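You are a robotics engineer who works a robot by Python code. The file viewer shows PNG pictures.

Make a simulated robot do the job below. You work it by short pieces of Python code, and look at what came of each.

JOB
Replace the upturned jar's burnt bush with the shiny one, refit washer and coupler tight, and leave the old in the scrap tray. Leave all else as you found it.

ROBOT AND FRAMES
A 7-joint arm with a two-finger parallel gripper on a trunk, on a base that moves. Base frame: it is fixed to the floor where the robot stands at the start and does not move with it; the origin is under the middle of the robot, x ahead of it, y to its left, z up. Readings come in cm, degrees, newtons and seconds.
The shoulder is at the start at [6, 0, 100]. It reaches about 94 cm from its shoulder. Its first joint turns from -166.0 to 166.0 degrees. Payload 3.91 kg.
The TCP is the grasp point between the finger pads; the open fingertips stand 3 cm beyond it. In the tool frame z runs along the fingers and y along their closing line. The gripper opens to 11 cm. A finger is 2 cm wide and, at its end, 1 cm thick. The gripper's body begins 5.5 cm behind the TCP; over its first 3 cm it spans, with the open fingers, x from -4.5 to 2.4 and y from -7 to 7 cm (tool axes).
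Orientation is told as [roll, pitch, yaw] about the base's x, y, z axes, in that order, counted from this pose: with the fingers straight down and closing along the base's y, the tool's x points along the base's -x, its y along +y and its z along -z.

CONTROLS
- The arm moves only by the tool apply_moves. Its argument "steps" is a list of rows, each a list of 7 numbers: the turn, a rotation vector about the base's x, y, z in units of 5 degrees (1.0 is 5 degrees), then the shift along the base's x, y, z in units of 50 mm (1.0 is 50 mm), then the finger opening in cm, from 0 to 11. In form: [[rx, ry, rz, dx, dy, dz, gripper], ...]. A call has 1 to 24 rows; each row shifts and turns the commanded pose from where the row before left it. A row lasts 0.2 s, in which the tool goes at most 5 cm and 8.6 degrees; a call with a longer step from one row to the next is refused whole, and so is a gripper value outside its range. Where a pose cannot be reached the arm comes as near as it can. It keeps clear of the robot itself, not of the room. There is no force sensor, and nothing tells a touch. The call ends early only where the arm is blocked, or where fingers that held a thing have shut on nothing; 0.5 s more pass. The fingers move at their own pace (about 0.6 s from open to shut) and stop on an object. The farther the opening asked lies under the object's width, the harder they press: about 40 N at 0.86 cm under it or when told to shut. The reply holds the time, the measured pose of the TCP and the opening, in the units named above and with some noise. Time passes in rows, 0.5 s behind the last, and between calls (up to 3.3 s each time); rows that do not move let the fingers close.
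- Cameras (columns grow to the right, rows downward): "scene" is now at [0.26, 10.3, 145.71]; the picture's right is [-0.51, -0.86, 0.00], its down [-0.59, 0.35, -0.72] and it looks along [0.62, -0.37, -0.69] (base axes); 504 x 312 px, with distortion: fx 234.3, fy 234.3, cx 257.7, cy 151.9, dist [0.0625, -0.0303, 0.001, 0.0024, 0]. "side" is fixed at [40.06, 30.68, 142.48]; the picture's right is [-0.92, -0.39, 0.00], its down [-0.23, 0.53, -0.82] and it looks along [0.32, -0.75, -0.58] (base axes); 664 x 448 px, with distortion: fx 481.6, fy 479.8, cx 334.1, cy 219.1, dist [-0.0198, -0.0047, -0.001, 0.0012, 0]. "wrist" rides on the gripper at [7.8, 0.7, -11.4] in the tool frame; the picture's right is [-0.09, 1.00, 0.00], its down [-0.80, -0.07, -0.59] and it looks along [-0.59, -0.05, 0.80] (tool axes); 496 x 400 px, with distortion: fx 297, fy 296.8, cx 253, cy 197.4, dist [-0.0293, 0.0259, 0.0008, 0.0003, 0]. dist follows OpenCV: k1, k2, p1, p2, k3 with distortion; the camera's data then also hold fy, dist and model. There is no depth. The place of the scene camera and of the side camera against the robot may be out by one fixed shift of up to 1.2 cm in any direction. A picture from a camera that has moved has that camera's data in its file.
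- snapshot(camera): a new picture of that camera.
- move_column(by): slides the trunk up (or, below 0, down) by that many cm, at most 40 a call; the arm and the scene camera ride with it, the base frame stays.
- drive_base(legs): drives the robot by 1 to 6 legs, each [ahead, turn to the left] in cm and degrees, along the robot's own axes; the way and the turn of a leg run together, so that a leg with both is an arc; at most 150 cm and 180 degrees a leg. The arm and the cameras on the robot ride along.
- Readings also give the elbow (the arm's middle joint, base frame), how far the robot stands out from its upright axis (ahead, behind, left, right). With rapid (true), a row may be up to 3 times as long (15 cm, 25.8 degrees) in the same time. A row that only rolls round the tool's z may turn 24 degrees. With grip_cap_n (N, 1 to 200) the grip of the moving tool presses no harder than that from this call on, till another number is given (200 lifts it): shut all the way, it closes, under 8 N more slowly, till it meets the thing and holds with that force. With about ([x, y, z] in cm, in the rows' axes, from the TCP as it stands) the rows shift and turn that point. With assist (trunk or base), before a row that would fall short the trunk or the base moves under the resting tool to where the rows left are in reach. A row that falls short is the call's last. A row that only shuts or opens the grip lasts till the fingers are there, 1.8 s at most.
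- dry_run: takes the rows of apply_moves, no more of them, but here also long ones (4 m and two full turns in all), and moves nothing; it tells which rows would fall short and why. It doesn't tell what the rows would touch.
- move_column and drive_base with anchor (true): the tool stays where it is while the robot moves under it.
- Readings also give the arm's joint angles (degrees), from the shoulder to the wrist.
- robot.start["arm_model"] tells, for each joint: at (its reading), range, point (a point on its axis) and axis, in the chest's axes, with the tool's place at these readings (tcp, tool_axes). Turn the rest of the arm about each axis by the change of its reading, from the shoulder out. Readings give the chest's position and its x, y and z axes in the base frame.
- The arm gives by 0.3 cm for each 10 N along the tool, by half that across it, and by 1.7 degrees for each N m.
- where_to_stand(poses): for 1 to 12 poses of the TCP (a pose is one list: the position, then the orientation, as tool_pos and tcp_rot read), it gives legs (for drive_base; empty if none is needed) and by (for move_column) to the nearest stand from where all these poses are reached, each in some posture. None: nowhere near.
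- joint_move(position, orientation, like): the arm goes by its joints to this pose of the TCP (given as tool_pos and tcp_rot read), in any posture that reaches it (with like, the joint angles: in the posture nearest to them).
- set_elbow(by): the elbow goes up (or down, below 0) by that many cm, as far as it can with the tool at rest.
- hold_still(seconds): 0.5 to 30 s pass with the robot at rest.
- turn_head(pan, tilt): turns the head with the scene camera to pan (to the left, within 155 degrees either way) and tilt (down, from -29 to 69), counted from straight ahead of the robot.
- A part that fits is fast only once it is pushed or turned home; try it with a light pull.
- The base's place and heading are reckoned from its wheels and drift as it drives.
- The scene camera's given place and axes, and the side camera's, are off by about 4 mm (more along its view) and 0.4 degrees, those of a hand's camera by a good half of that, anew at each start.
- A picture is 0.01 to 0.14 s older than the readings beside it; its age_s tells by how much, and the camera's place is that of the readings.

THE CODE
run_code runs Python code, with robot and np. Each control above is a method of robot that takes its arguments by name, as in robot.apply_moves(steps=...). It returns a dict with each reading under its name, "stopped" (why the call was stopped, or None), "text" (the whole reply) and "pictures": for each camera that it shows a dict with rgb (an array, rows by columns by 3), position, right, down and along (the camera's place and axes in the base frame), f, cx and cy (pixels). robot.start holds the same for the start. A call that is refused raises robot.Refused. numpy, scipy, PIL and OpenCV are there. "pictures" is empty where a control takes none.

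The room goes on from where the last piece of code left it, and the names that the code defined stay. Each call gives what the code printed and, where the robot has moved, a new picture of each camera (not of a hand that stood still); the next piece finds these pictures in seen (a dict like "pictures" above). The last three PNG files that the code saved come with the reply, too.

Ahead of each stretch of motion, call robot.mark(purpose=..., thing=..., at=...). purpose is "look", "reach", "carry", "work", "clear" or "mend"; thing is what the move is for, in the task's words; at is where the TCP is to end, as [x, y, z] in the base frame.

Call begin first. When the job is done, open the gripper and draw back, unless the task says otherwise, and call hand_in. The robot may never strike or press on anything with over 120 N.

Request:
begin()

```text
The code runs in /workdir/runs/start0.
time: 0.0
tool_pos: [26.54, -36.81, 100.99]
tcp_rot: [-0.1, -0.1, 0.0]
grip_width: 11.0
joint angles: [7.5, 19.2, -63.7, 111.8, 19.6, 60.9, -79.6]
elbow: [19.5, -5.13, 135.33]
trunk travel left (down, up): [-44.5, 16.5]
robot x, y, heading: [-0.03, 0.18, -0.0]
stands out: [31.1, 25.0, 25.8, 43.8]
chest position: [0.09, 0.11, 100.08]
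chest axes: [[1.0, 0.0, 0.0], [0.0, 1.0, 0.0], [0.0, 0.0, 1.0]]
head pan, tilt: [-30.7, 43.6]
at 0 s; pictures: scene, wrist, side
```

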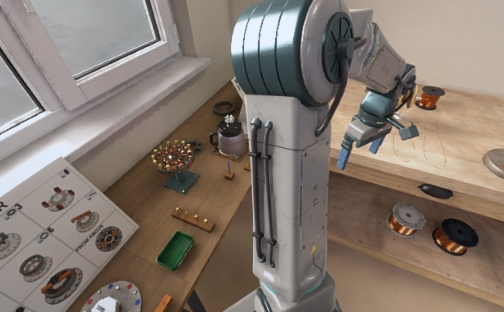

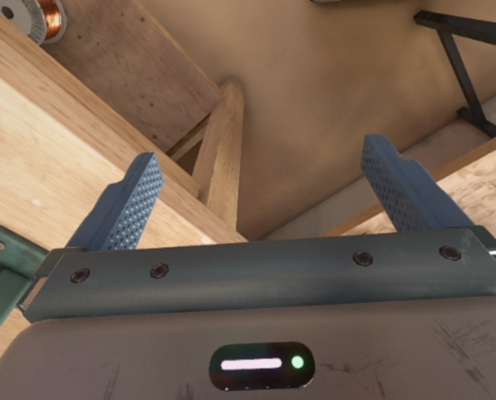

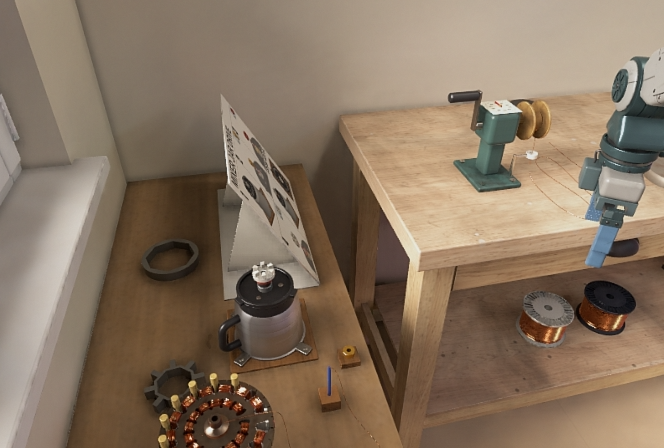

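```python
from PIL import Image
import cv2
print(robot.start.keys())
for k,v in robot.start.items():
    if k not in('pictures',): print(k, v)
P=robot.start['pictures']
for k,p in P.items():
    print(k,{a:(b if a!='rgb' else b.shape) for a,b in p.items()})
def crop(p,box,s,name):
    im=Image.fromarray(p['rgb'] if isinstance(p,dict) else p).crop(box)
    im=im.resize((im.width*s,im.height*s),Image.LANCZOS); im.save(name)
crop(P['side'],(200,230,400,430),5,'a.png')
crop(P['scene'],(120,80,280,312),5,'b.png')
crop(P['scene'],(0,140,160,312),6,'c.png')
```

```text
dict_keys(['stopped', 'text', 'time', 'tool_pos', 'tcp_rot', 'grip_width', 'joint angles', 'elbow', 'trunk travel left (down, up)', 'robot x, y, heading', 'stands out', 'chest position', 'chest axes', 'head pan, tilt', 'pictures', 'arm_model'])
stopped None
text time: 0.0
tool_pos: [26.54, -36.81, 100.99]
tcp_rot: [-0.1, -0.1, 0.0]
grip_width: 11.0
joint angles: [7.5, 19.2, -63.7, 111.8, 19.6, 60.9, -79.6]
elbow: [19.5, -5.13, 135.33]
trunk travel left (down, up): [-44.5, 16.5]
robot x, y, heading: [-0.03, 0.18, -0.0]
stands out: [31.1, 25.0, 25.8, 43.8]
chest position: [0.09, 0.11, 100.08]
chest axes: [[1.0, 0.0, 0.0], [0.0, 1.0, 0.0], [0.0, 0.0, 1.0]]
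head pan, tilt: [-30.7, 43.6]
time 0.0
tool_pos [26.54, -36.81, 100.99]
tcp_rot [-0.1, -0.1, 0.0]
grip_width 11.0
joint angles [7.5, 19.2, -63.7, 111.8, 19.6, 60.9, -79.6]
elbow [19.5, -5.13, 135.33]
trunk travel left (down, up) [-44.5, 16.5]
robot x, y, heading [-0.03, 0.18, -0.0]
stands out [31.1, 25.0, 25.8, 43.8]
chest position [0.09, 0.11, 100.08]
chest axes [[1.0, 0.0, 0.0], [0.0, 1.0, 0.0], [0.0, 0.0, 1.0]]
head pan, tilt [-30.7, 43.6]
arm_model {'at': [7.47, 19.15, -63.66, 111.77, 19.65, 60.95, -79.65], 'range': [[-164.0, 164.0], [-84.0, 118.0], [-147.0, 147.0], [2.0, 147.0], [-164.0, 164.0], [-115.0, 115.0], [-172.0, 172.0]], 'point': [[6.0, 0.0, -15.99], [6.0, 0.0, 0.01], [9.71, -0.48, 10.78], [19.49, -5.18, 35.35], [22.81, -16.29, 33.03], [26.54, -36.75, 21.47], [26.54, -36.75, 14.47]], 'axis': [[0.0, 0.0, -1.0], [0.13, 0.9915, 0.0], [0.3253, -0.0426, 0.9447], [0.8971, 0.3298, -0.294], [0.157, -0.86, -0.4856], [0.9837, 0.1796, -0.0001], [0.0, -0.0001, -1.0]], 'slides': [False, False, False, False, False, False, False], 'tcp': [26.54, -36.76, 0.97], 'tool_axes': [[-1.0, 0.0001, 0.0], [0.0001, 1.0, -0.0001], [0.0, -0.0001, -1.0]]}
scene {'position': array([  0.26,  10.3 , 145.71]), 'right': array([-0.5109, -0.8597,  0.    ]), 'down': array([-0.5933,  0.3526, -0.7236]), 'along': array([ 0.6221, -0.3697, -0.6902]), 'f': 234.3, 'cx': 257.7, 'cy': 151.9, 'fy': 234.3, 'dist': array([ 0.0625, -0.0303,  0.001 ,  0.0024,  0.    ]), 'model': 'radial', 'age_s': 0.029, 'rgb': (312, 504, 3)}
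wrist {'position': array([ 18.66, -36.13, 112.34]), 'right': array([8.780e-02, 9.961e-01, 9.000e-04]), 'down': array([ 0.7995, -0.071 ,  0.5964]), 'along': array([ 0.5941, -0.0516, -0.8028]), 'f': 297.0, 'cx': 253.0, 'cy': 197.4, 'fy': 296.8, 'dist': array([-0.0293,  0.0259,  0.0008,  0.0003,  0.    ]), 'model': 'radial', 'age_s': 0.037, 'rgb': (400, 496, 3)}
side {'position': array([ 40.06,  30.68, 142.48]), 'right': array([-0.9211, -0.3894,  0.    ]), 'down': array([-0.2254,  0.5332, -0.8154]), 'along': array([ 0.3175, -0.7511, -0.5789]), 'f': 481.6, 'cx': 334.1, 'cy': 219.1, 'fy': 479.8, 'dist': array([-0.0198, -0.0047, -0.001 ,  0.0012,  0.    ]), 'model': 'radial', 'age_s': 0.079, 'rgb': (448, 664, 3)}
at 0 s; pictures: a.png, b.png, c.png
```

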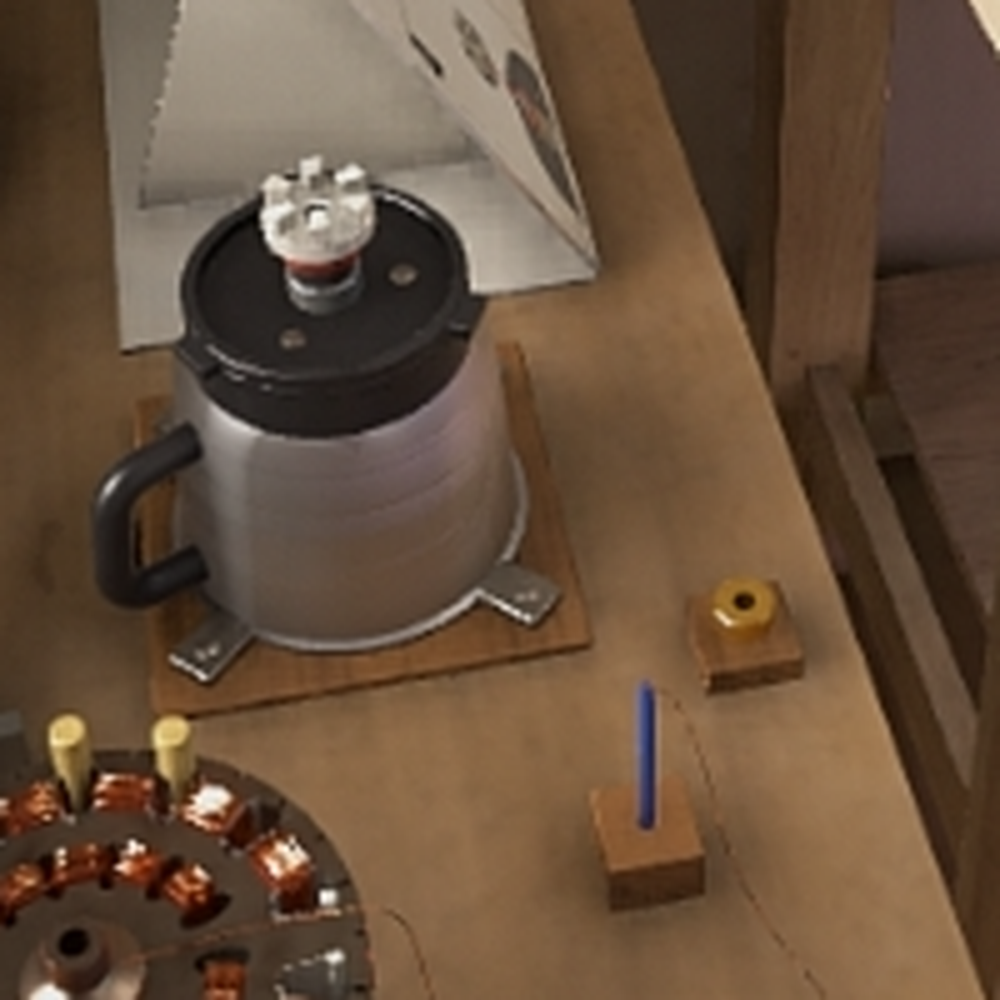

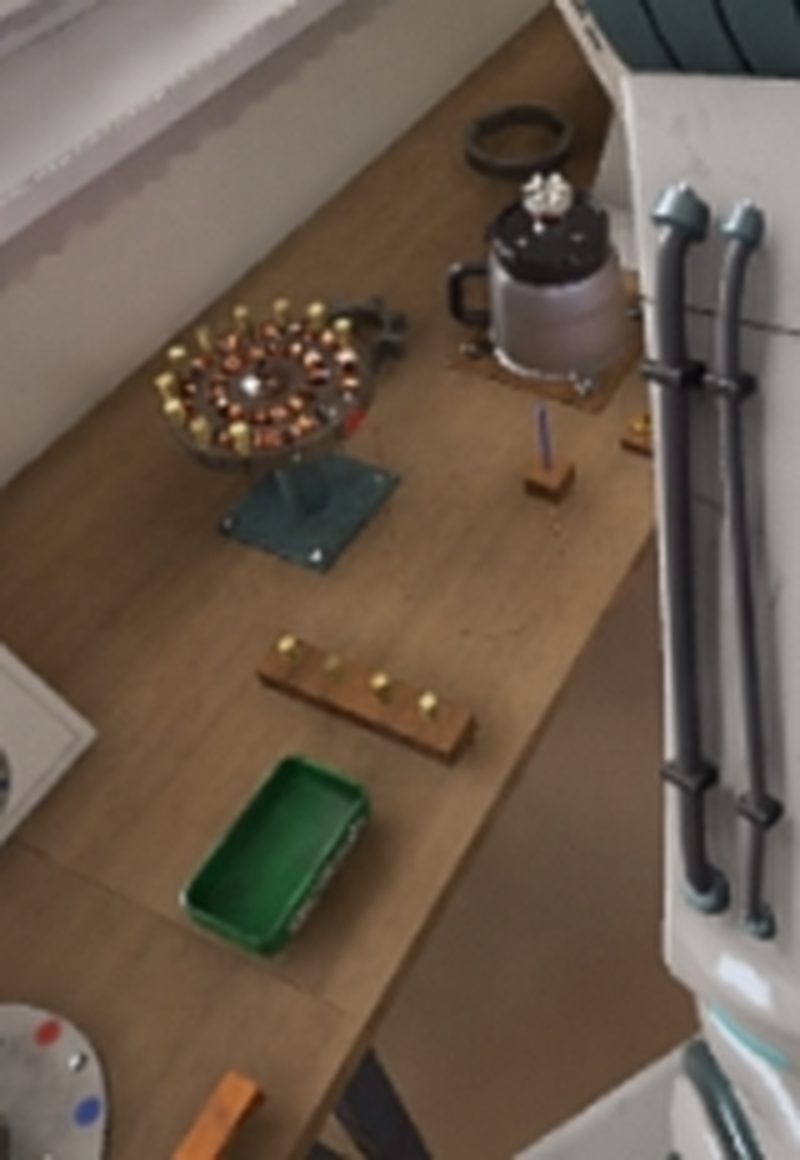

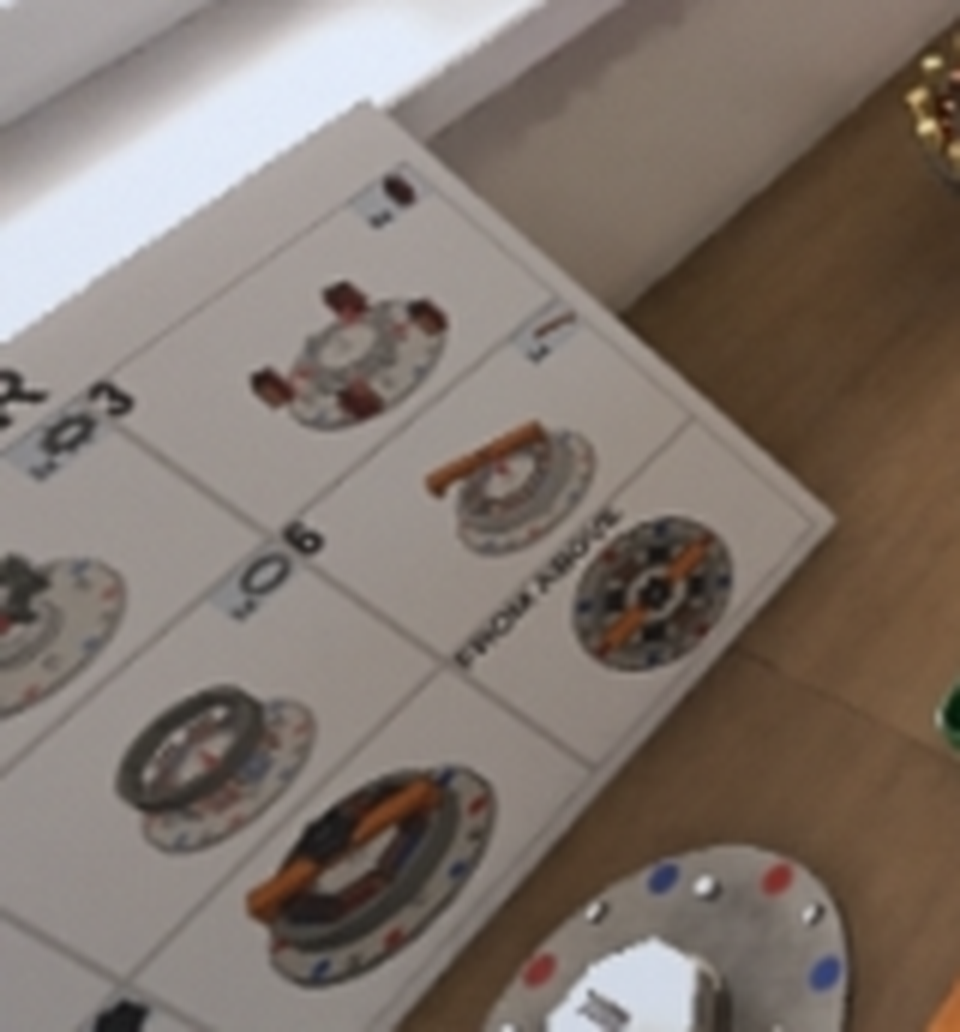

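```python
def K(p): return np.array([[p['f'],0,p['cx']],[0,p.get('fy',p['f']),p['cy']],[0,0,1.]])
def Rm(p): return np.array([p['right'],p['down'],p['along']],float)
def ray(p,uv):
    n=cv2.undistortPoints(np.array([[uv]],float),K(p),np.array(p['dist'],float))[0,0]
    d=Rm(p).T@np.array([n[0],n[1],1.]); return np.array(p['position'],float),d/np.linalg.norm(d)
def proj(p,X):
    X=np.atleast_2d(np.array(X,float)); c=(X-np.array(p['position']))@Rm(p).T
    return cv2.projectPoints(c,np.zeros(3),np.zeros(3),K(p),np.array(p['dist'],float))[0][:,0]
def onz(p,uv,z):
    o,d=ray(p,uv); return o+d*(z-o[2])/d[2]
def tri(obs):
    A=np.zeros((3,3));b=np.zeros(3);rs=[]
    for p,uv in obs:
        o,d=ray(p,uv);M=np.eye(3)-np.outer(d,d);A+=M;b+=M@o;rs.append((o,M))
    X=np.linalg.solve(A,b); return X.round(2),[round(float(np.linalg.norm(M@(X-o))),2) for o,M in rs]
def avg(cam,n=8):
    ps=[robot.snapshot(camera=cam)['pictures'][cam] for i in range(n)]
    p=dict(ps[-1]); p['rgbf']=np.mean([q['rgb'].astype(float) for q in ps],0); p['rgb']=p['rgbf'].round().astype(np.uint8)
    for k in('position','right','down','along'): p[k]=np.mean([q[k] for q in ps],0)
    return p
S0=avg('side',6); C0=avg('scene',6)
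r=robot.snapshot(camera='side'); print(r['text'])
def s(x,y): return (200+x/5-.4,230+y/5-.4)
def c(x,y): return (120+x/5-.4,80+y/5-.4)
print('coupler',tri([(S0,s(317,210)),(C0,c(546,192))]))
print('pin top',tri([(S0,s(647,686)),(C0,c(541,405))]))
print('pin bot',tri([(S0,s(647,826)),(C0,c(547,466))]))
print('stator',tri([(S0,s(74,942)),(C0,c(257,373))]))
print('bush',tri([(S0,s(744,600)),(C0,c(645,420))]))
print('clamp',tri([(S0,s(527,597)),(C0,c(579,386))]))
crop(S0,(230,250,300,320),14,'a.png')
crop(C0,(205,105,255,165),16,'b.png')
crop(S0,(310,335,370,420),11,'c.png')
```

```text
taken
coupler (array([ 74.18, -19.84,  89.45]), [0.1, 0.1])
pin top (array([ 58.67, -11.34,  82.67]), [0.08, 0.08])
pin bot (array([ 58.66, -11.19,  75.86]), [0.09, 0.09])
stator (array([66.26,  5.94, 88.88]), [0.4, 0.4])
bush (array([ 58.93, -20.28,  76.21]), [0.09, 0.09])
clamp (array([ 66.04, -17.84,  75.48]), [0.24, 0.24])
at 0 s; pictures: a.png, b.png, c.png
```

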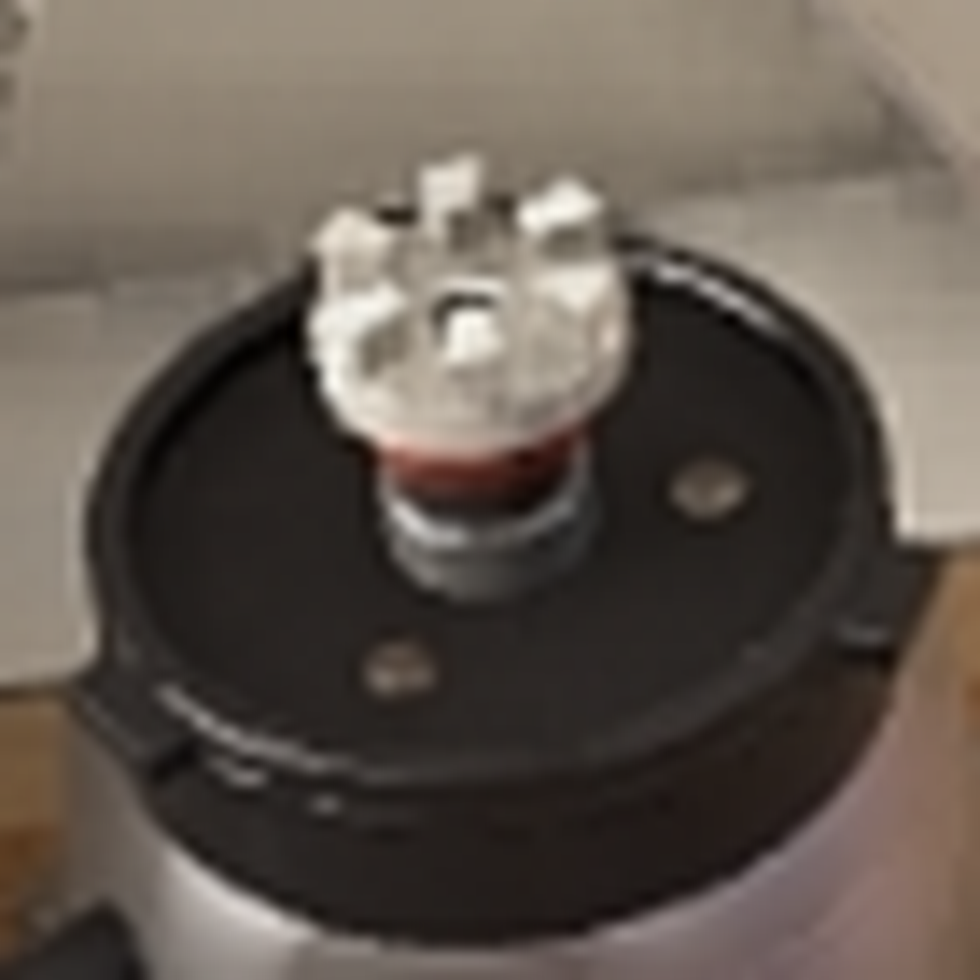

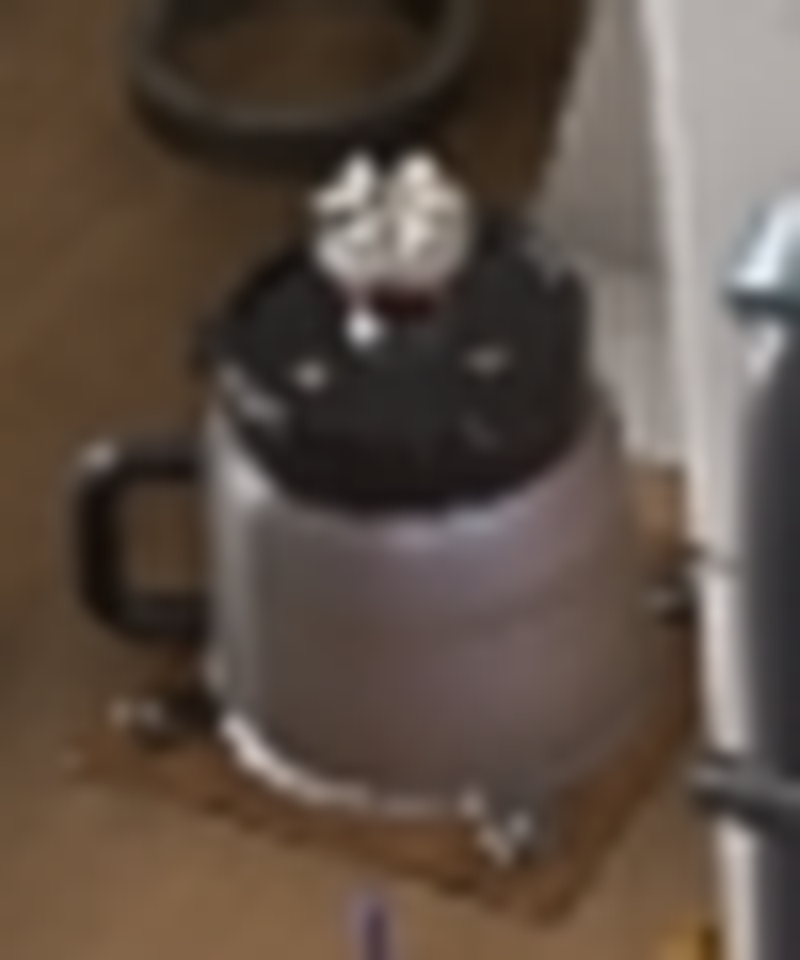

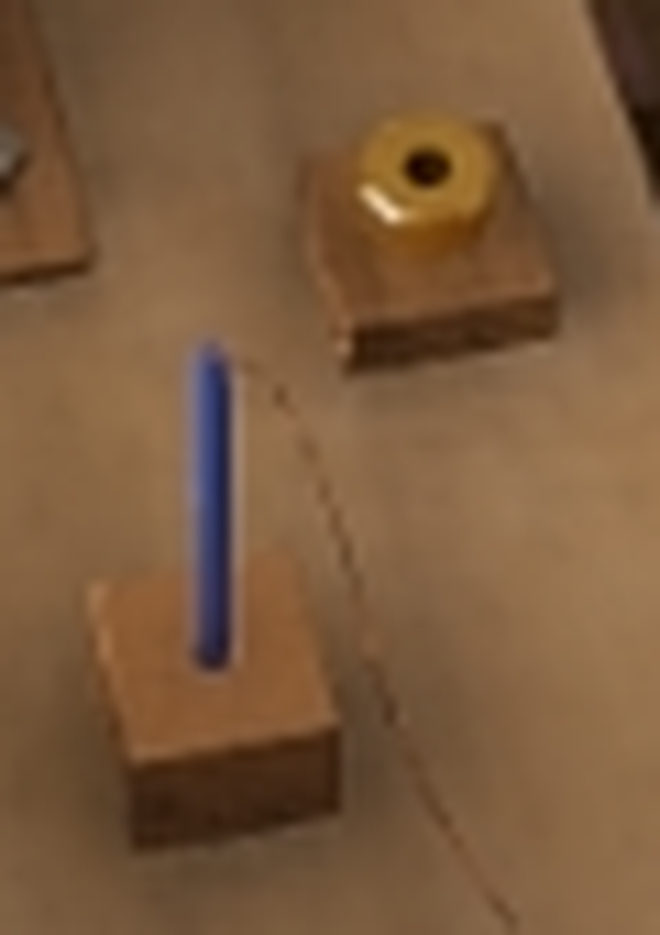

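```python
def ortho(p,z,x0,x1,y0,y1,s=8,grid=10):
    xs=np.arange(x1,x0,-1/s); ys=np.arange(y1,y0,-1/s)
    X,Y=np.meshgrid(xs,ys,indexing='ij'); pts=np.stack([X.ravel(),Y.ravel(),np.full(X.size,z)],1)
    cc=(pts-np.array(p['position']))@Rm(p).T
    x=cc[:,0]/cc[:,2];y=cc[:,1]/cc[:,2];r2=x*x+y*y;k1,k2,p1,p2,k3=p['dist']
    f=1+k1*r2+k2*r2*r2
    u=p['f']*(x*f+2*p1*x*y+p2*(r2+2*x*x))+p['cx']; v=p['fy']*(y*f+p1*(r2+2*y*y)+2*p2*x*y)+p['cy']
    bad=(cc[:,2]<=0)|(r2>2.5);u[bad]=-99
    im=cv2.remap(p['rgb'],u.reshape(X.shape).astype('f'),v.reshape(X.shape).astype('f'),cv2.INTER_CUBIC)
    if grid:
        for x in np.arange(np.ceil(x0/grid)*grid,x1,grid):
            cv2.line(im,(0,int((x1-x)*s)),(im.shape[1],int((x1-x)*s)),(0,255,255),1);cv2.putText(im,'%g'%x,(2,int((x1-x)*s)-2),0,.45,(255,255,0))
        for y in np.arange(np.ceil(y0/grid)*grid,y1,grid):
            cv2.line(im,(int((y1-y)*s),0),(int((y1-y)*s),im.shape[0]),(0,255,255),1);cv2.putText(im,'%g'%y,(int((y1-y)*s)+2,12),0,.45,(255,255,0))
    return im
print('pinblock corner',tri([(S0,s(703,893)),(C0,c(553,499))]))
print('plate corner',tri([(S0,s(591,646)),(C0,c(596,410))]))
Image.fromarray(ortho(S0,73,-10,120,-110,40,7)).save('a.png')
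Image.fromarray(ortho(C0,73,-30,120,-100,80,6)).save('b.png')
```

```text
pinblock corner (array([ 56.46, -10.52,  74.49]), [0.1, 0.1])
plate corner (array([ 63.78, -18.1 ,  74.07]), [0.03, 0.03])
at 0 s; pictures: a.png, b.png
```

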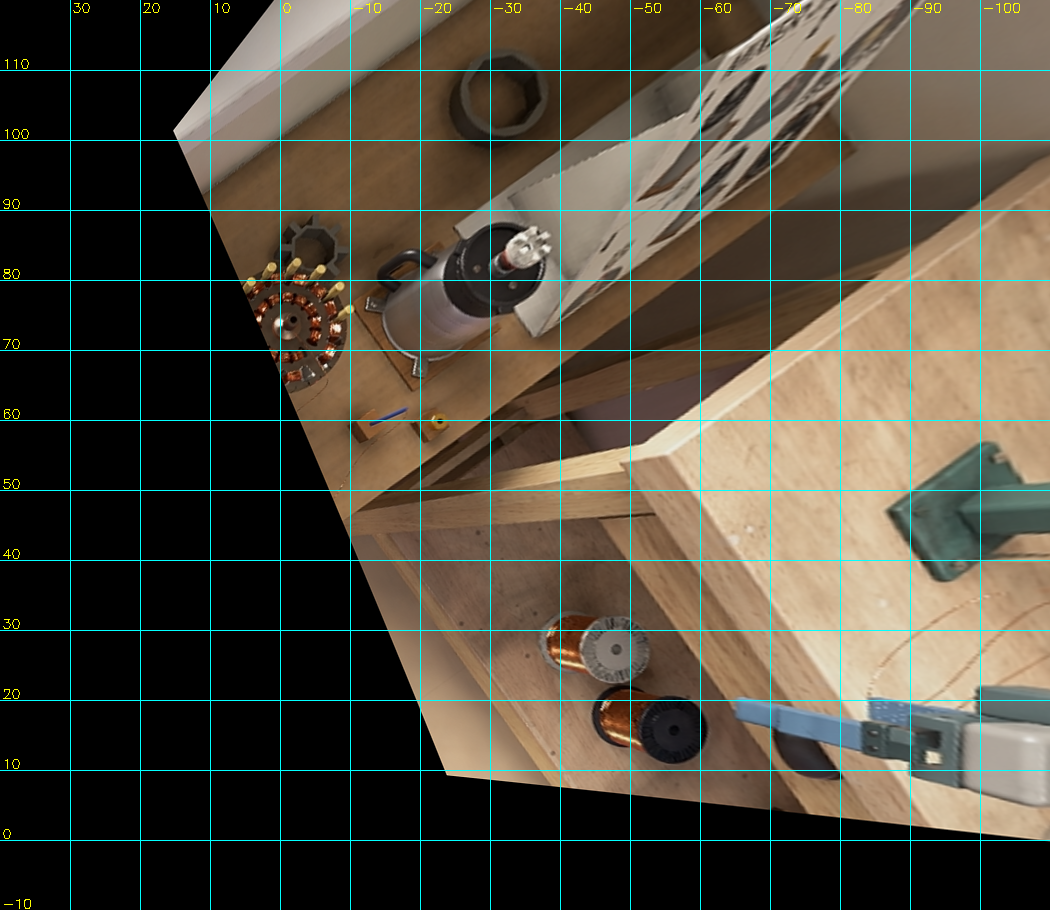

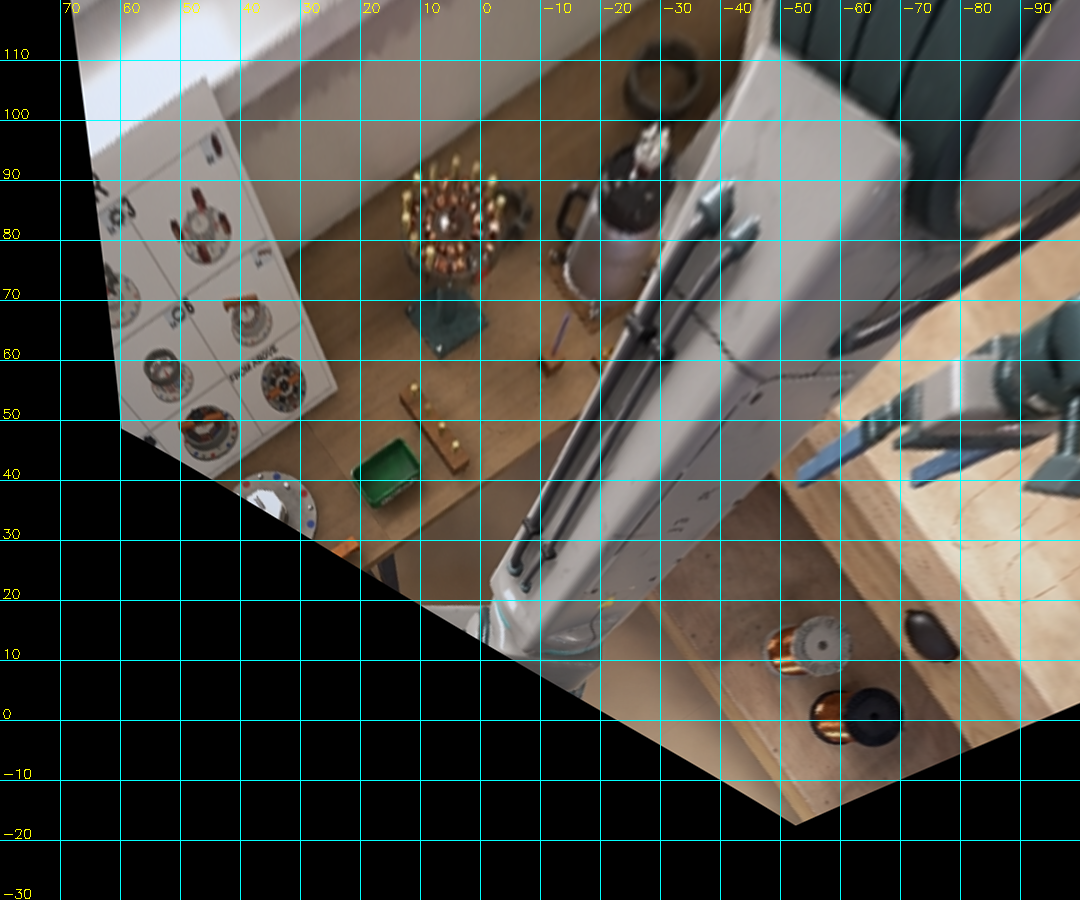

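```python
print(robot.where_to_stand(poses=[[74.2,-19.8,91,0,0,0],[74.2,-19.8,99,0,0,0],[74.2,-19.8,89,0,0,90],[74.2,-19.8,89,0,0,-90],[59,-20,78,0,0,0],[41,15,80,0,0,0]])['text'])
robot.mark(purpose='look',thing='scrap tray',at=[26.5,-36.8,101])
r=robot.turn_head(pan=15,tilt=52); print(r['text'])
C1=avg('scene',6)
crop(C1,(0,0,504,312),2,'a.png')
uv=proj(C1,[41,15,75])[0].astype(int)
crop(C1,(uv[0]-40,uv[1]-35,uv[0]+40,uv[1]+35),12,'b.png')
```

```text
legs: [[0.0, -45.0], [21.21, 0.0], [0.0, 45.0]]
by: 0.0
time: 1.5
tool_pos: [26.54, -36.81, 100.99]
tcp_rot: [-0.1, -0.1, 0.0]
grip_width: 11.0
joint angles: [7.5, 19.2, -63.7, 111.8, 19.6, 60.9, -79.6]
elbow: [19.5, -5.13, 135.33]
trunk travel left (down, up): [-44.5, 16.5]
robot x, y, heading: [-0.03, 0.18, -0.0]
stands out: [31.1, 25.0, 26.2, 43.8]
chest position: [0.09, 0.11, 100.08]
chest axes: [[1.0, 0.0, 0.0], [0.0, 1.0, 0.0], [0.0, 0.0, 1.0]]
head pan, tilt: [15.0, 51.9]
at 2 s; pictures: scene, wrist, side, a.png, b.png
```

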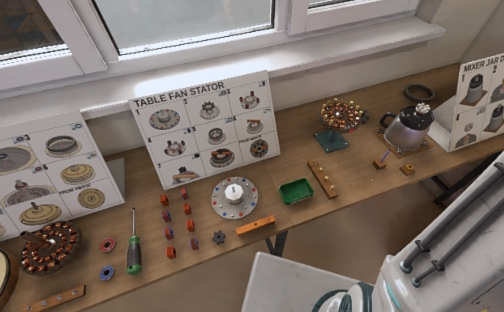

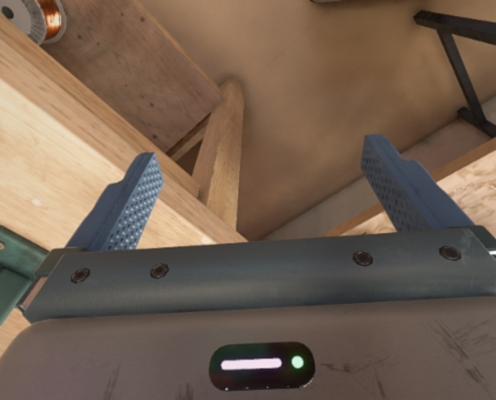

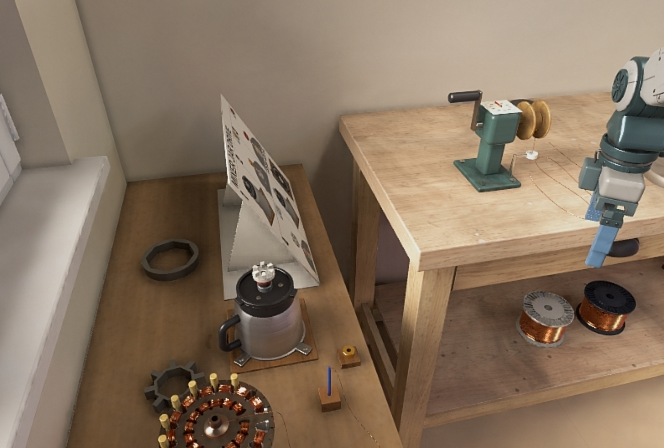

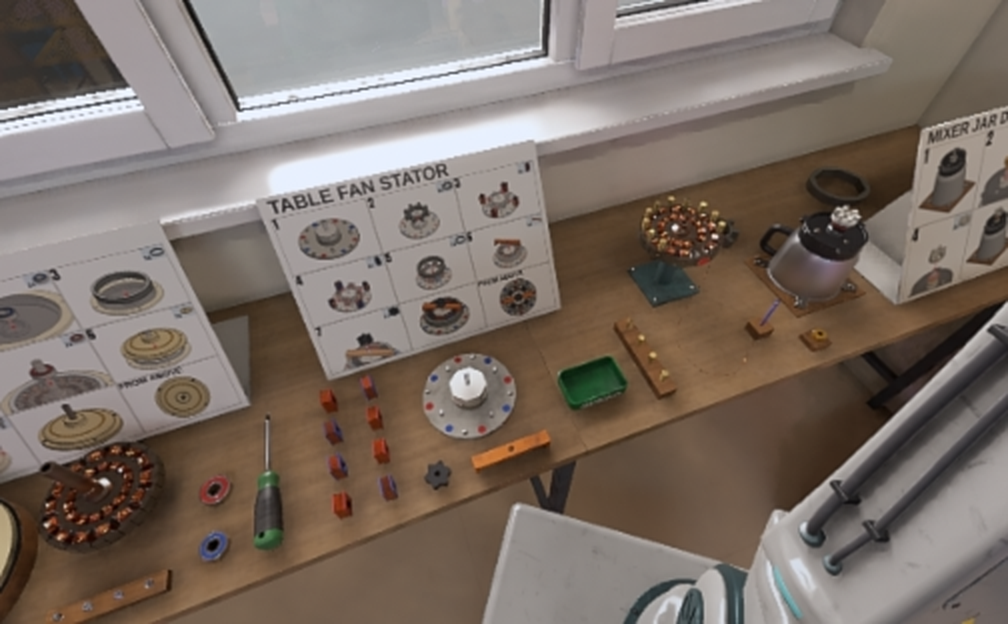

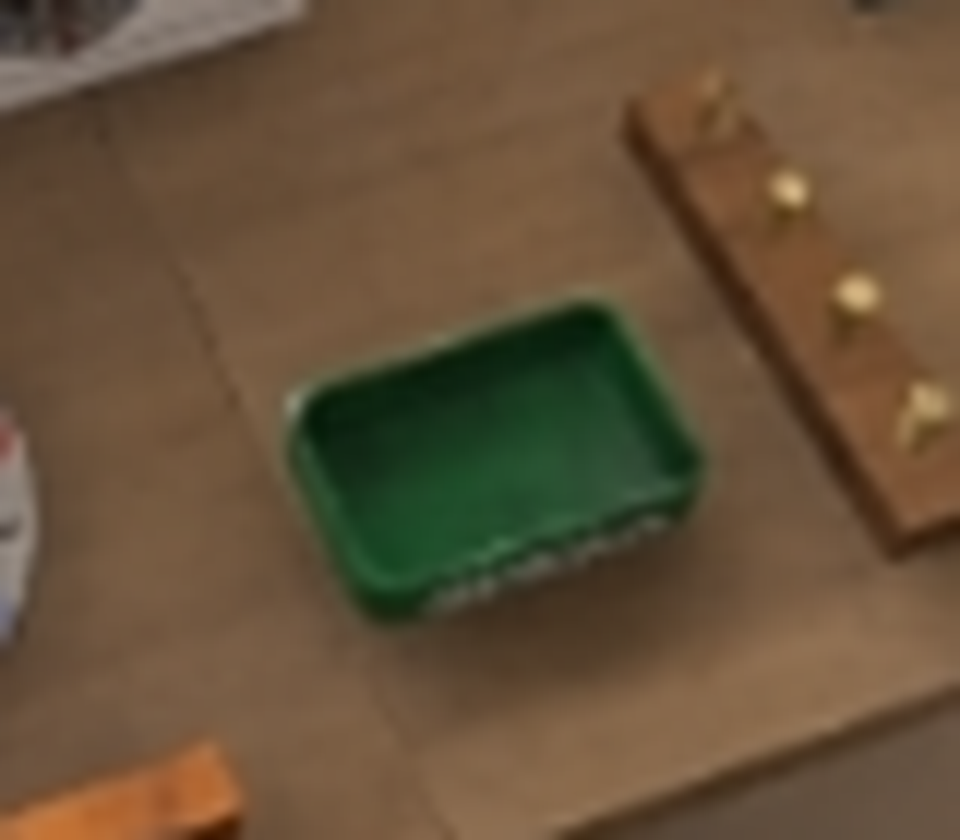

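```python
print({a:b for a,b in C1.items() if not a.startswith('rgb')})
crop(C1,(440,45,504,160),9,'a.png')
crop(S0,(210,85,330,300),5,'b.png')
print('poster bl',tri([(S0,(319,284)),(C1,(449,151))]))
print('poster tl',tri([(S0,(228.5,182)),(C1,(460,63))]))
print('coupler',tri([(S0,s(317,210)),(C1,(423,107.5))]))
print('bush',tri([(S0,s(744,600)),(C1,(408,166.5))]))
```

```text
{'position': array([  0.4 ,  17.15, 144.44]), 'right': array([ 0.2589, -0.9659,  0.    ]), 'down': array([-0.7606, -0.2039, -0.6164]), 'along': array([ 0.5953,  0.1596, -0.7875]), 'f': 234.3, 'cx': 257.7, 'cy': 151.9, 'fy': 234.3, 'dist': array([ 0.0625, -0.0303,  0.001 ,  0.0024,  0.    ]), 'model': 'radial', 'age_s': 0.032}
poster bl (array([ 71.64, -36.06,  74.29]), [0.58, 0.58])
poster tl (array([ 82.99, -25.88, 101.63]), [0.35, 0.35])
coupler (array([ 74.41, -20.3 ,  89.48]), [0.46, 0.46])
bush (array([ 59.01, -20.46,  76.34]), [0.15, 0.15])
at 2 s; pictures: a.png, b.png
```

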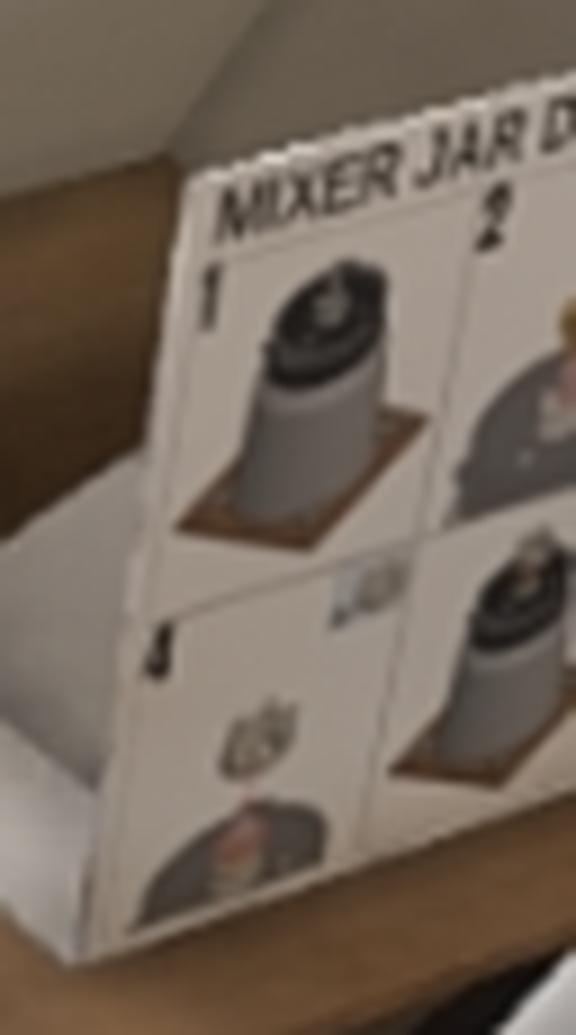

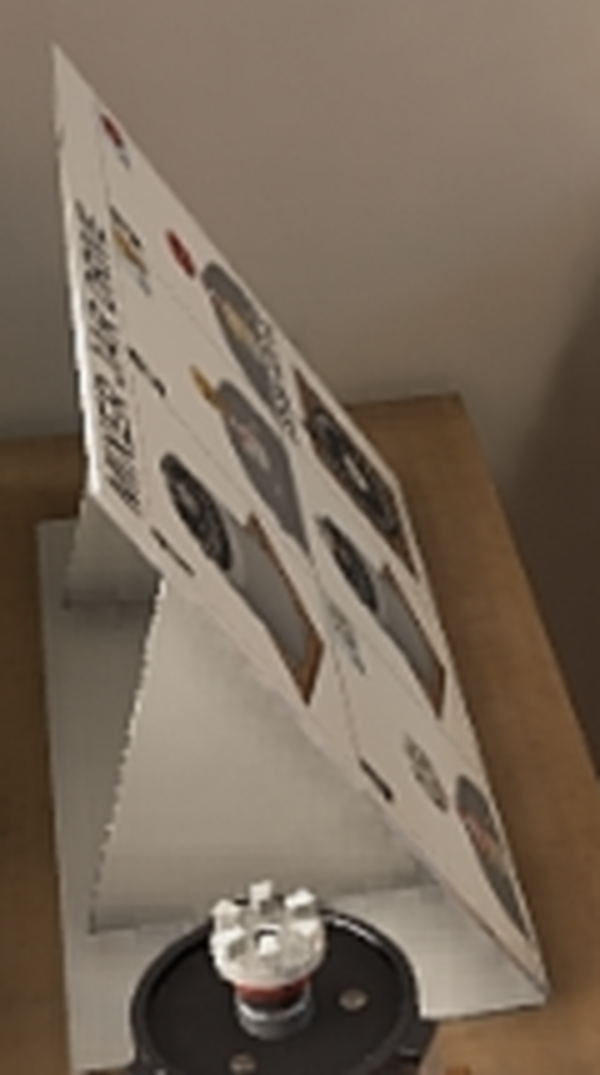

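```python
from scipy.spatial.transform import Rotation as Ro
for poses in ([[74.2,-19.8,91,0,0,0]],[[74.2,-19.8,91,0,0,0],[74.2,-19.8,97,0,0,0]],[[72,-19.8,91,0,0,0]],[[59,-20,78,0,0,0],[41,15,80,0,0,0]]):
    print(poses,robot.where_to_stand(poses=poses)['text'])
cur=np.array([26.54,-36.81,100.99])
for tgt in([74.2,-19.8,91],[74.2,-19.8,97],[75.5,-20,90]):
    d=(np.array(tgt)-cur)/5
    print(tgt,robot.dry_run(steps=[[0,0,0,*d,6]])['text'])
for z in (0,15,25,30,35):
    print(z,'base corner',onz(C1,(258,253),z).round(1),'leg foot',onz(C1,(276,254),z).round(1),'foot2',onz(C1,(438,202),z).round(1))
print('leg top',onz(C1,(282,233),68))
W0=P['wrist']
print('benchleg foot',onz(W0,(232,85),0),'trestle foot',onz(W0,(417,20),0),onz(W0,(463,115),0), 'base',onz(W0,(315,0),5))
print('bench corner',tri([(S0,(421,250)),(W0,(247,241))]))
```

```text
[[74.2, -19.8, 91, 0, 0, 0]] legs: [[0.0, -45.0], [21.21, 0.0], [0.0, 45.0]]
by: 0.0
[[74.2, -19.8, 91, 0, 0, 0], [74.2, -19.8, 97, 0, 0, 0]] legs: [[0.0, -45.0], [21.21, 0.0], [0.0, 45.0]]
by: 0.0
[[72, -19.8, 91, 0, 0, 0]] legs: [[0.0, -45.0], [21.21, 0.0], [0.0, 45.0]]
by: 0.0
[[59, -20, 78, 0, 0, 0], [41, 15, 80, 0, 0, 0]] legs: []
by: 0.0
[74.2, -19.8, 91] every row is in reach
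[74.2, -19.8, 97] every row is in reach
[75.5, -20, 90] every row is in reach
0 base corner [37.7 27.   0. ] leg foot [39.9 16.8  0. ] foot2 [100. -78.   0.]
15 base corner [33.8 26.  15. ] leg foot [35.8 16.9 15. ] foot2 [ 89.6 -68.1  15. ]
25 base corner [31.2 25.3 25. ] leg foot [33.1 16.9 25. ] foot2 [ 82.7 -61.5  25. ]
30 base corner [29.9 25.  30. ] leg foot [31.7 16.9 30. ] foot2 [ 79.3 -58.2  30. ]
35 base corner [28.6 24.6 35. ] leg foot [30.3 16.9 35. ] foot2 [ 75.9 -54.9  35. ]
leg top [28.01900784 16.4335956  68.        ]
benchleg foot [ 49.60089397 -46.53426201   0.        ] trestle foot [34.17721026 16.63344954  0.        ] [6.87789207e+01 4.24797295e+01 1.42108547e-14] base [ 25.40772267 -17.77075204   5.        ]
bench corner (array([ 51.15, -40.75,  82.73]), [2.43, 2.43])
at 2 s; pictures: scene, wrist, side
```

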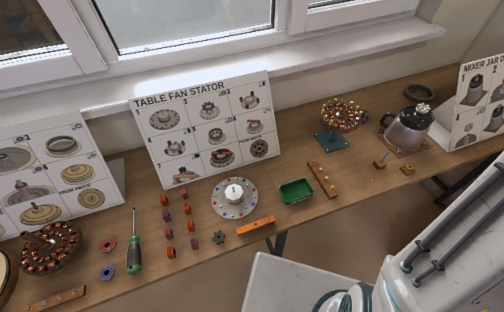

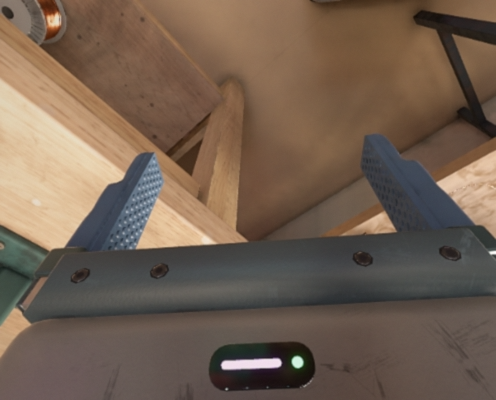

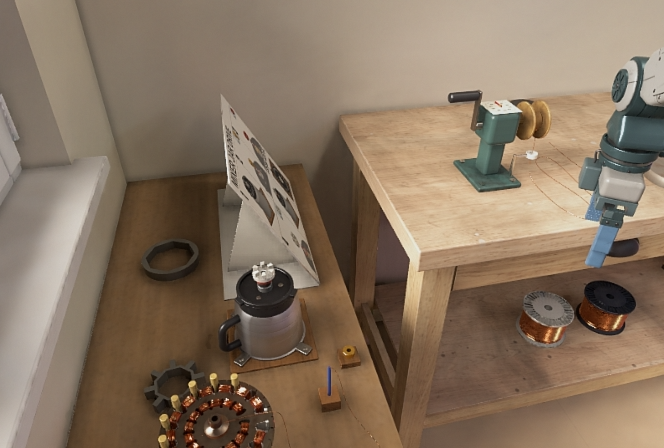

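```python
R0=np.diag([-1.,1,-1])
def Rtool(rot): return Ro.from_euler('xyz',rot,degrees=True).as_matrix()@R0
def view(p,box,s,name,pts=None,lines=None,gamma=1.0,ticks=10):
    src=p.get('rgbf',p['rgb']).astype(np.float32)
    x0,y0,x1,y1=[int(b) for b in box]
    M=np.array([[s,0,-x0*s],[0,s,-y0*s]],float)
    im=cv2.warpAffine(src,M,((x1-x0)*s,(y1-y0)*s),flags=cv2.INTER_CUBIC)
    im=(255*np.clip(im/255,0,1)**gamma).astype(np.uint8).copy()
    T=lambda uv:(np.array(uv)-[x0,y0])*s
    if lines is not None:
        for L in lines:
            q=T(proj(p,L)); cv2.polylines(im,[(q*16).round().astype(np.int32)],False,(0,255,0),1,cv2.LINE_AA,4)
    if pts is not None:
        for q in T(proj(p,pts)): cv2.drawMarker(im,tuple(int(round(a)) for a in q),(255,0,255),cv2.MARKER_CROSS,10,1)
    if ticks:
        for x in range(-(-x0//ticks)*ticks,x1,ticks):
            cv2.line(im,((x-x0)*s,0),((x-x0)*s,8),(0,255,255),1);cv2.putText(im,str(x),((x-x0)*s+2,20),0,.38,(0,255,255))
        for y in range(-(-y0//ticks)*ticks,y1,ticks):
            cv2.line(im,(0,(y-y0)*s),(8,(y-y0)*s),(0,255,255),1);cv2.putText(im,str(y),(10,(y-y0)*s+4),0,.38,(0,255,255))
    if name: Image.fromarray(im).save(name)
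    return im
def circ(c,r,z,n=72,a0=0): 
    t=np.linspace(0,2*np.pi,n+1)+np.radians(a0); return np.stack([c[0]+r*np.cos(t),c[1]+r*np.sin(t),np.full(n+1,z)],1)
def rect(x0,x1,y0,y1,z): return np.array([[x0,y0,z],[x1,y0,z],[x1,y1,z],[x0,y1,z],[x0,y0,z]],float)
Rt=Rtool([0,0,0]); tw=lambda L:cur+np.array(L)@Rt.T
Ls=[tw(rect(-4.5,2.4,-7,7,-5.5)),tw(rect(-4.5,2.4,-7,7,-8.5)),tw(rect(-1,1,5.5,6.5,3)),tw(rect(-1,1,-5.5,-6.5,3))]
view(S0,(560,110,664,280),6,'a.png',pts=tw([[7.8,.7,-11.4],[0,0,0]]),lines=Ls)
view(C0,(325,70,435,180),9,'b.png',pts=tw([[7.8,.7,-11.4],[0,0,0]]),lines=Ls)
W0=avg('wrist',4)
view(W0,(0,100,496,400),2,'c.png',pts=tw([[0,0,0],[0,0,3]]),lines=Ls,ticks=50)
```

```text
at 2 s; pictures: a.png, b.png, c.png
```

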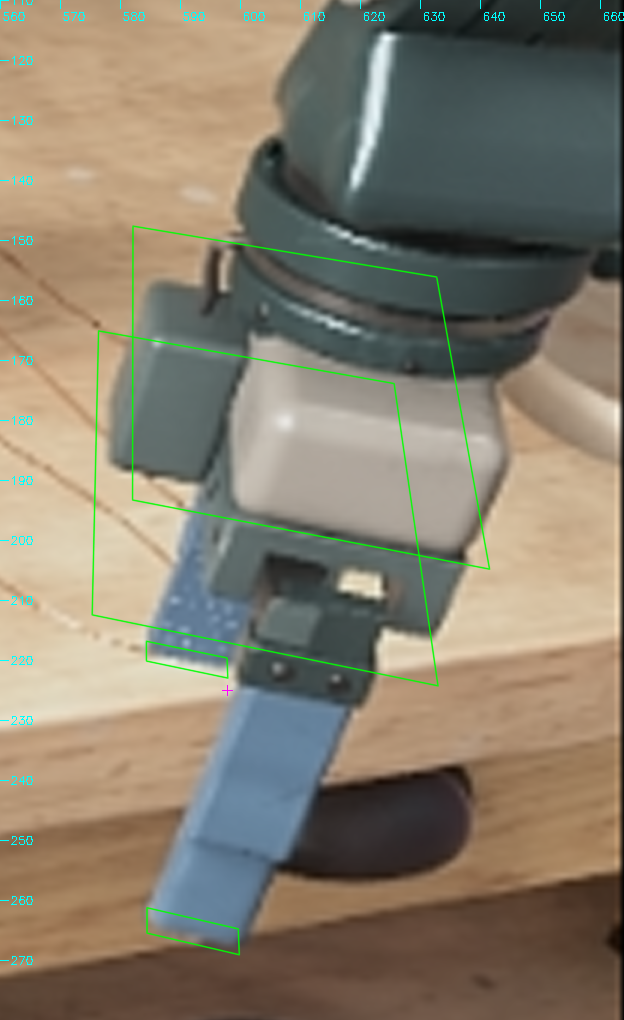

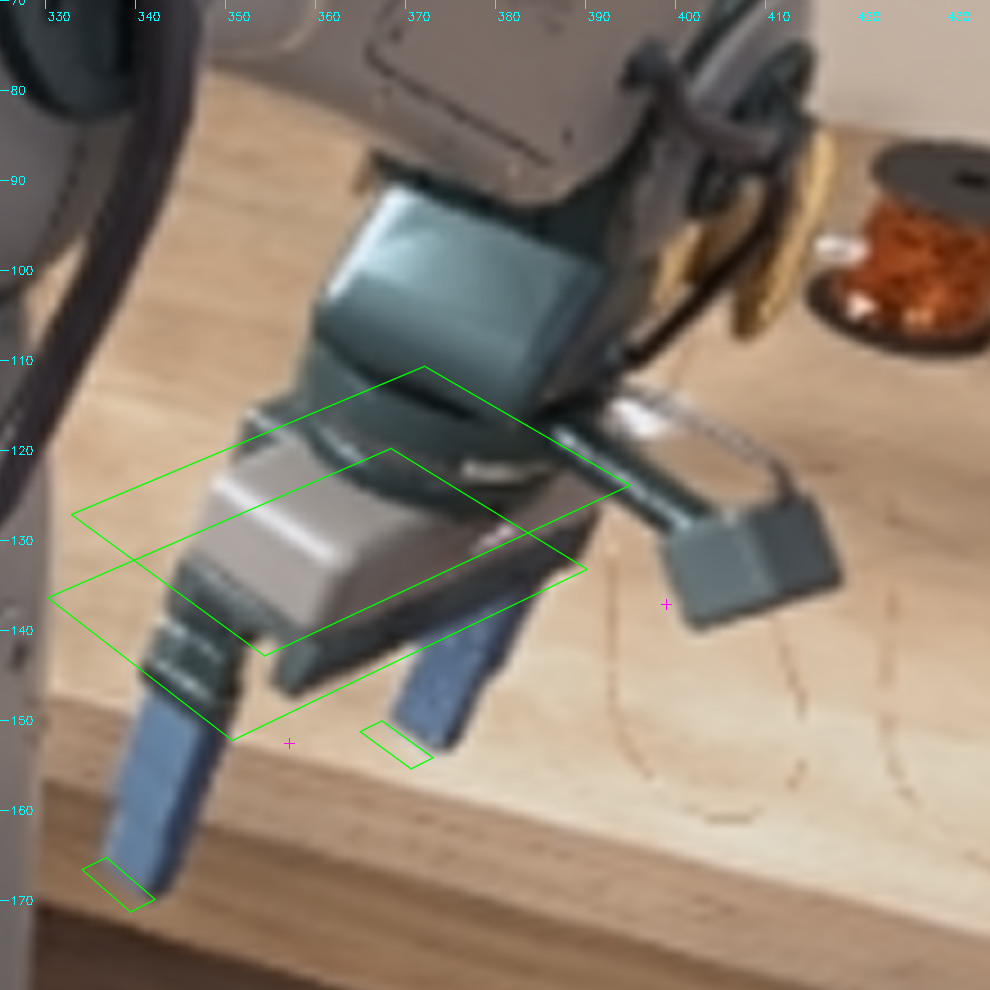

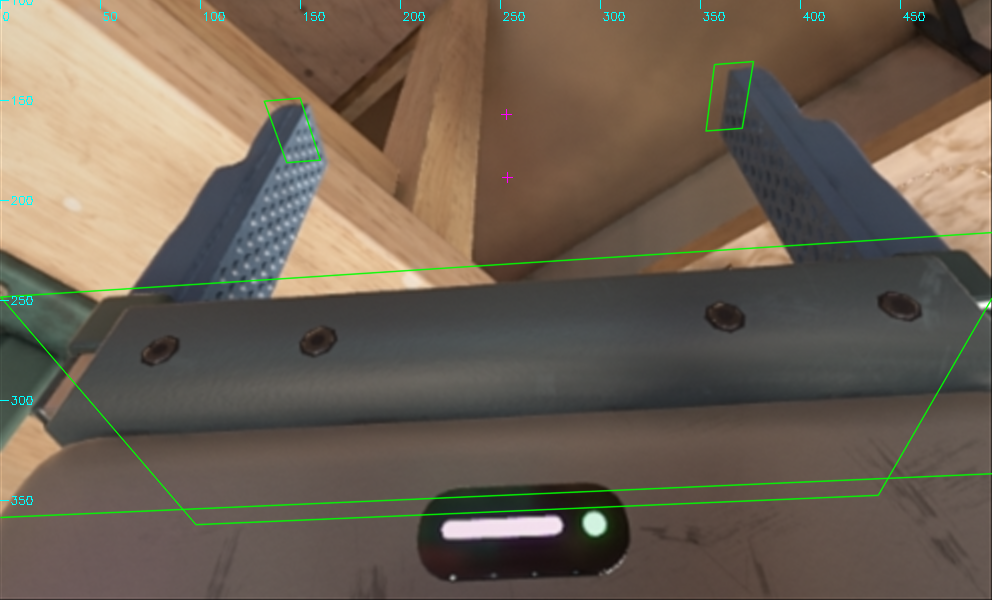

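```python
LOG=[]
def show(r):
    print('t',r['time'],'pos',r['tool_pos'],'rot',r['tcp_rot'],'grip',r['grip_width'],'q',r['joint angles'],'chest',r['chest position'],'STOP' if r['stopped'] else '',r['stopped'] or '')
cmd=dict(p=np.array([26.54,-36.78,101.0]),yaw=0.,g=11.)
def plan(way,v=3.5,w=8.0,nmin=2,ease=True):
    # way: list of (x,y,z,yaw,grip); rounded polyline with eased speed
    Q=np.array([[*cmd['p'],cmd['yaw'],cmd['g']]]+[list(a) for a in way],float)
    L=np.maximum(np.maximum(np.linalg.norm(np.diff(Q[:,:3],axis=0),axis=1)/v,np.abs(np.diff(Q[:,3]))/w),1e-3)
    T=np.r_[0,np.cumsum(L)]
    n=max(nmin,int(np.ceil(T[-1]+(1.0 if ease else 0))))
    wt=np.ones(n)
    if ease and n>=3: wt[0]=wt[-1]=.5
    ts=np.r_[0,np.cumsum(wt)]/wt.sum()*T[-1]
    Z=np.stack([np.interp(ts,T,Q[:,i]) for i in range(5)],1)
    D=np.diff(Z,axis=0)
    return [[0,0,d[3]/5,*(d[:3]/5),float(z[4])] for d,z in zip(D,Z[1:])],Z[-1]
def go(way,v=3.5,w=8.0,nmin=2,ease=True,**kw):
    global last
    rows,end=plan(way,v,w,nmin,ease)
    rows=[[float(a) for a in r] for r in rows]
    for i in range(0,len(rows),24):
        r=robot.apply_moves(steps=rows[i:i+24],**kw); last=r
        if r['stopped']: break
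    cmd.update(p=end[:3].copy(),yaw=end[3],g=end[4]); LOG.append((end.copy(),{k:v for k,v in r.items() if k not in('pictures','text')}))
    print('cmd',end.round(2),len(rows),'rows');show(r); return r
def wr(n=4):
    p=avg('wrist',n); p['tp']=np.array(last['tool_pos']);p['tr']=np.array(last['tcp_rot']);p['g']=last['grip_width'];p['cmd']=np.r_[cmd['p'],cmd['yaw']];p['q']=last['joint angles'];p['chest']=last['chest position']; return p
W0['tp']=cur;W0['tr']=np.array([-.1,-.1,0]);W0['g']=11.
robot.mark(purpose='reach',thing='coupler',at=[65,-19,99])
r=robot.move_column(by=9);show(r);last=r
cmd['p']=np.array(r['tool_pos'])
r=go([(65,-19,99,-20,6)],v=4)
print(r['pictures'].keys())
W1=wr()
view(W1,(0,0,496,260),2,'a.png',ticks=50)
uv=proj(W1,[74.2,-19.8,88.5])[0]
view(W1,(uv[0]-45,uv[1]-40,uv[0]+45,uv[1]+45),11,'b.png')
```

```text
t 3.2 pos [26.55, -36.69, 109.93] rot [-0.1, -0.1, 0.0] grip 11.0 q [7.4, 19.3, -63.8, 111.8, 19.8, 60.9, -79.8] chest [-0.03, 0.08, 109.04]  
cmd [ 65. -19.  99. -20.   6.] 12 rows
t 6.2 pos [65.09, -18.98, 99.11] rot [0.1, 0.2, -19.7] grip 5.9 q [-8.3, 54.5, -48.9, 73.6, 40.9, 69.8, -22.4] chest [-0.01, 0.1, 109.04]  
dict_keys([])
at 6 s; pictures: scene, wrist, side, a.png, b.png
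```

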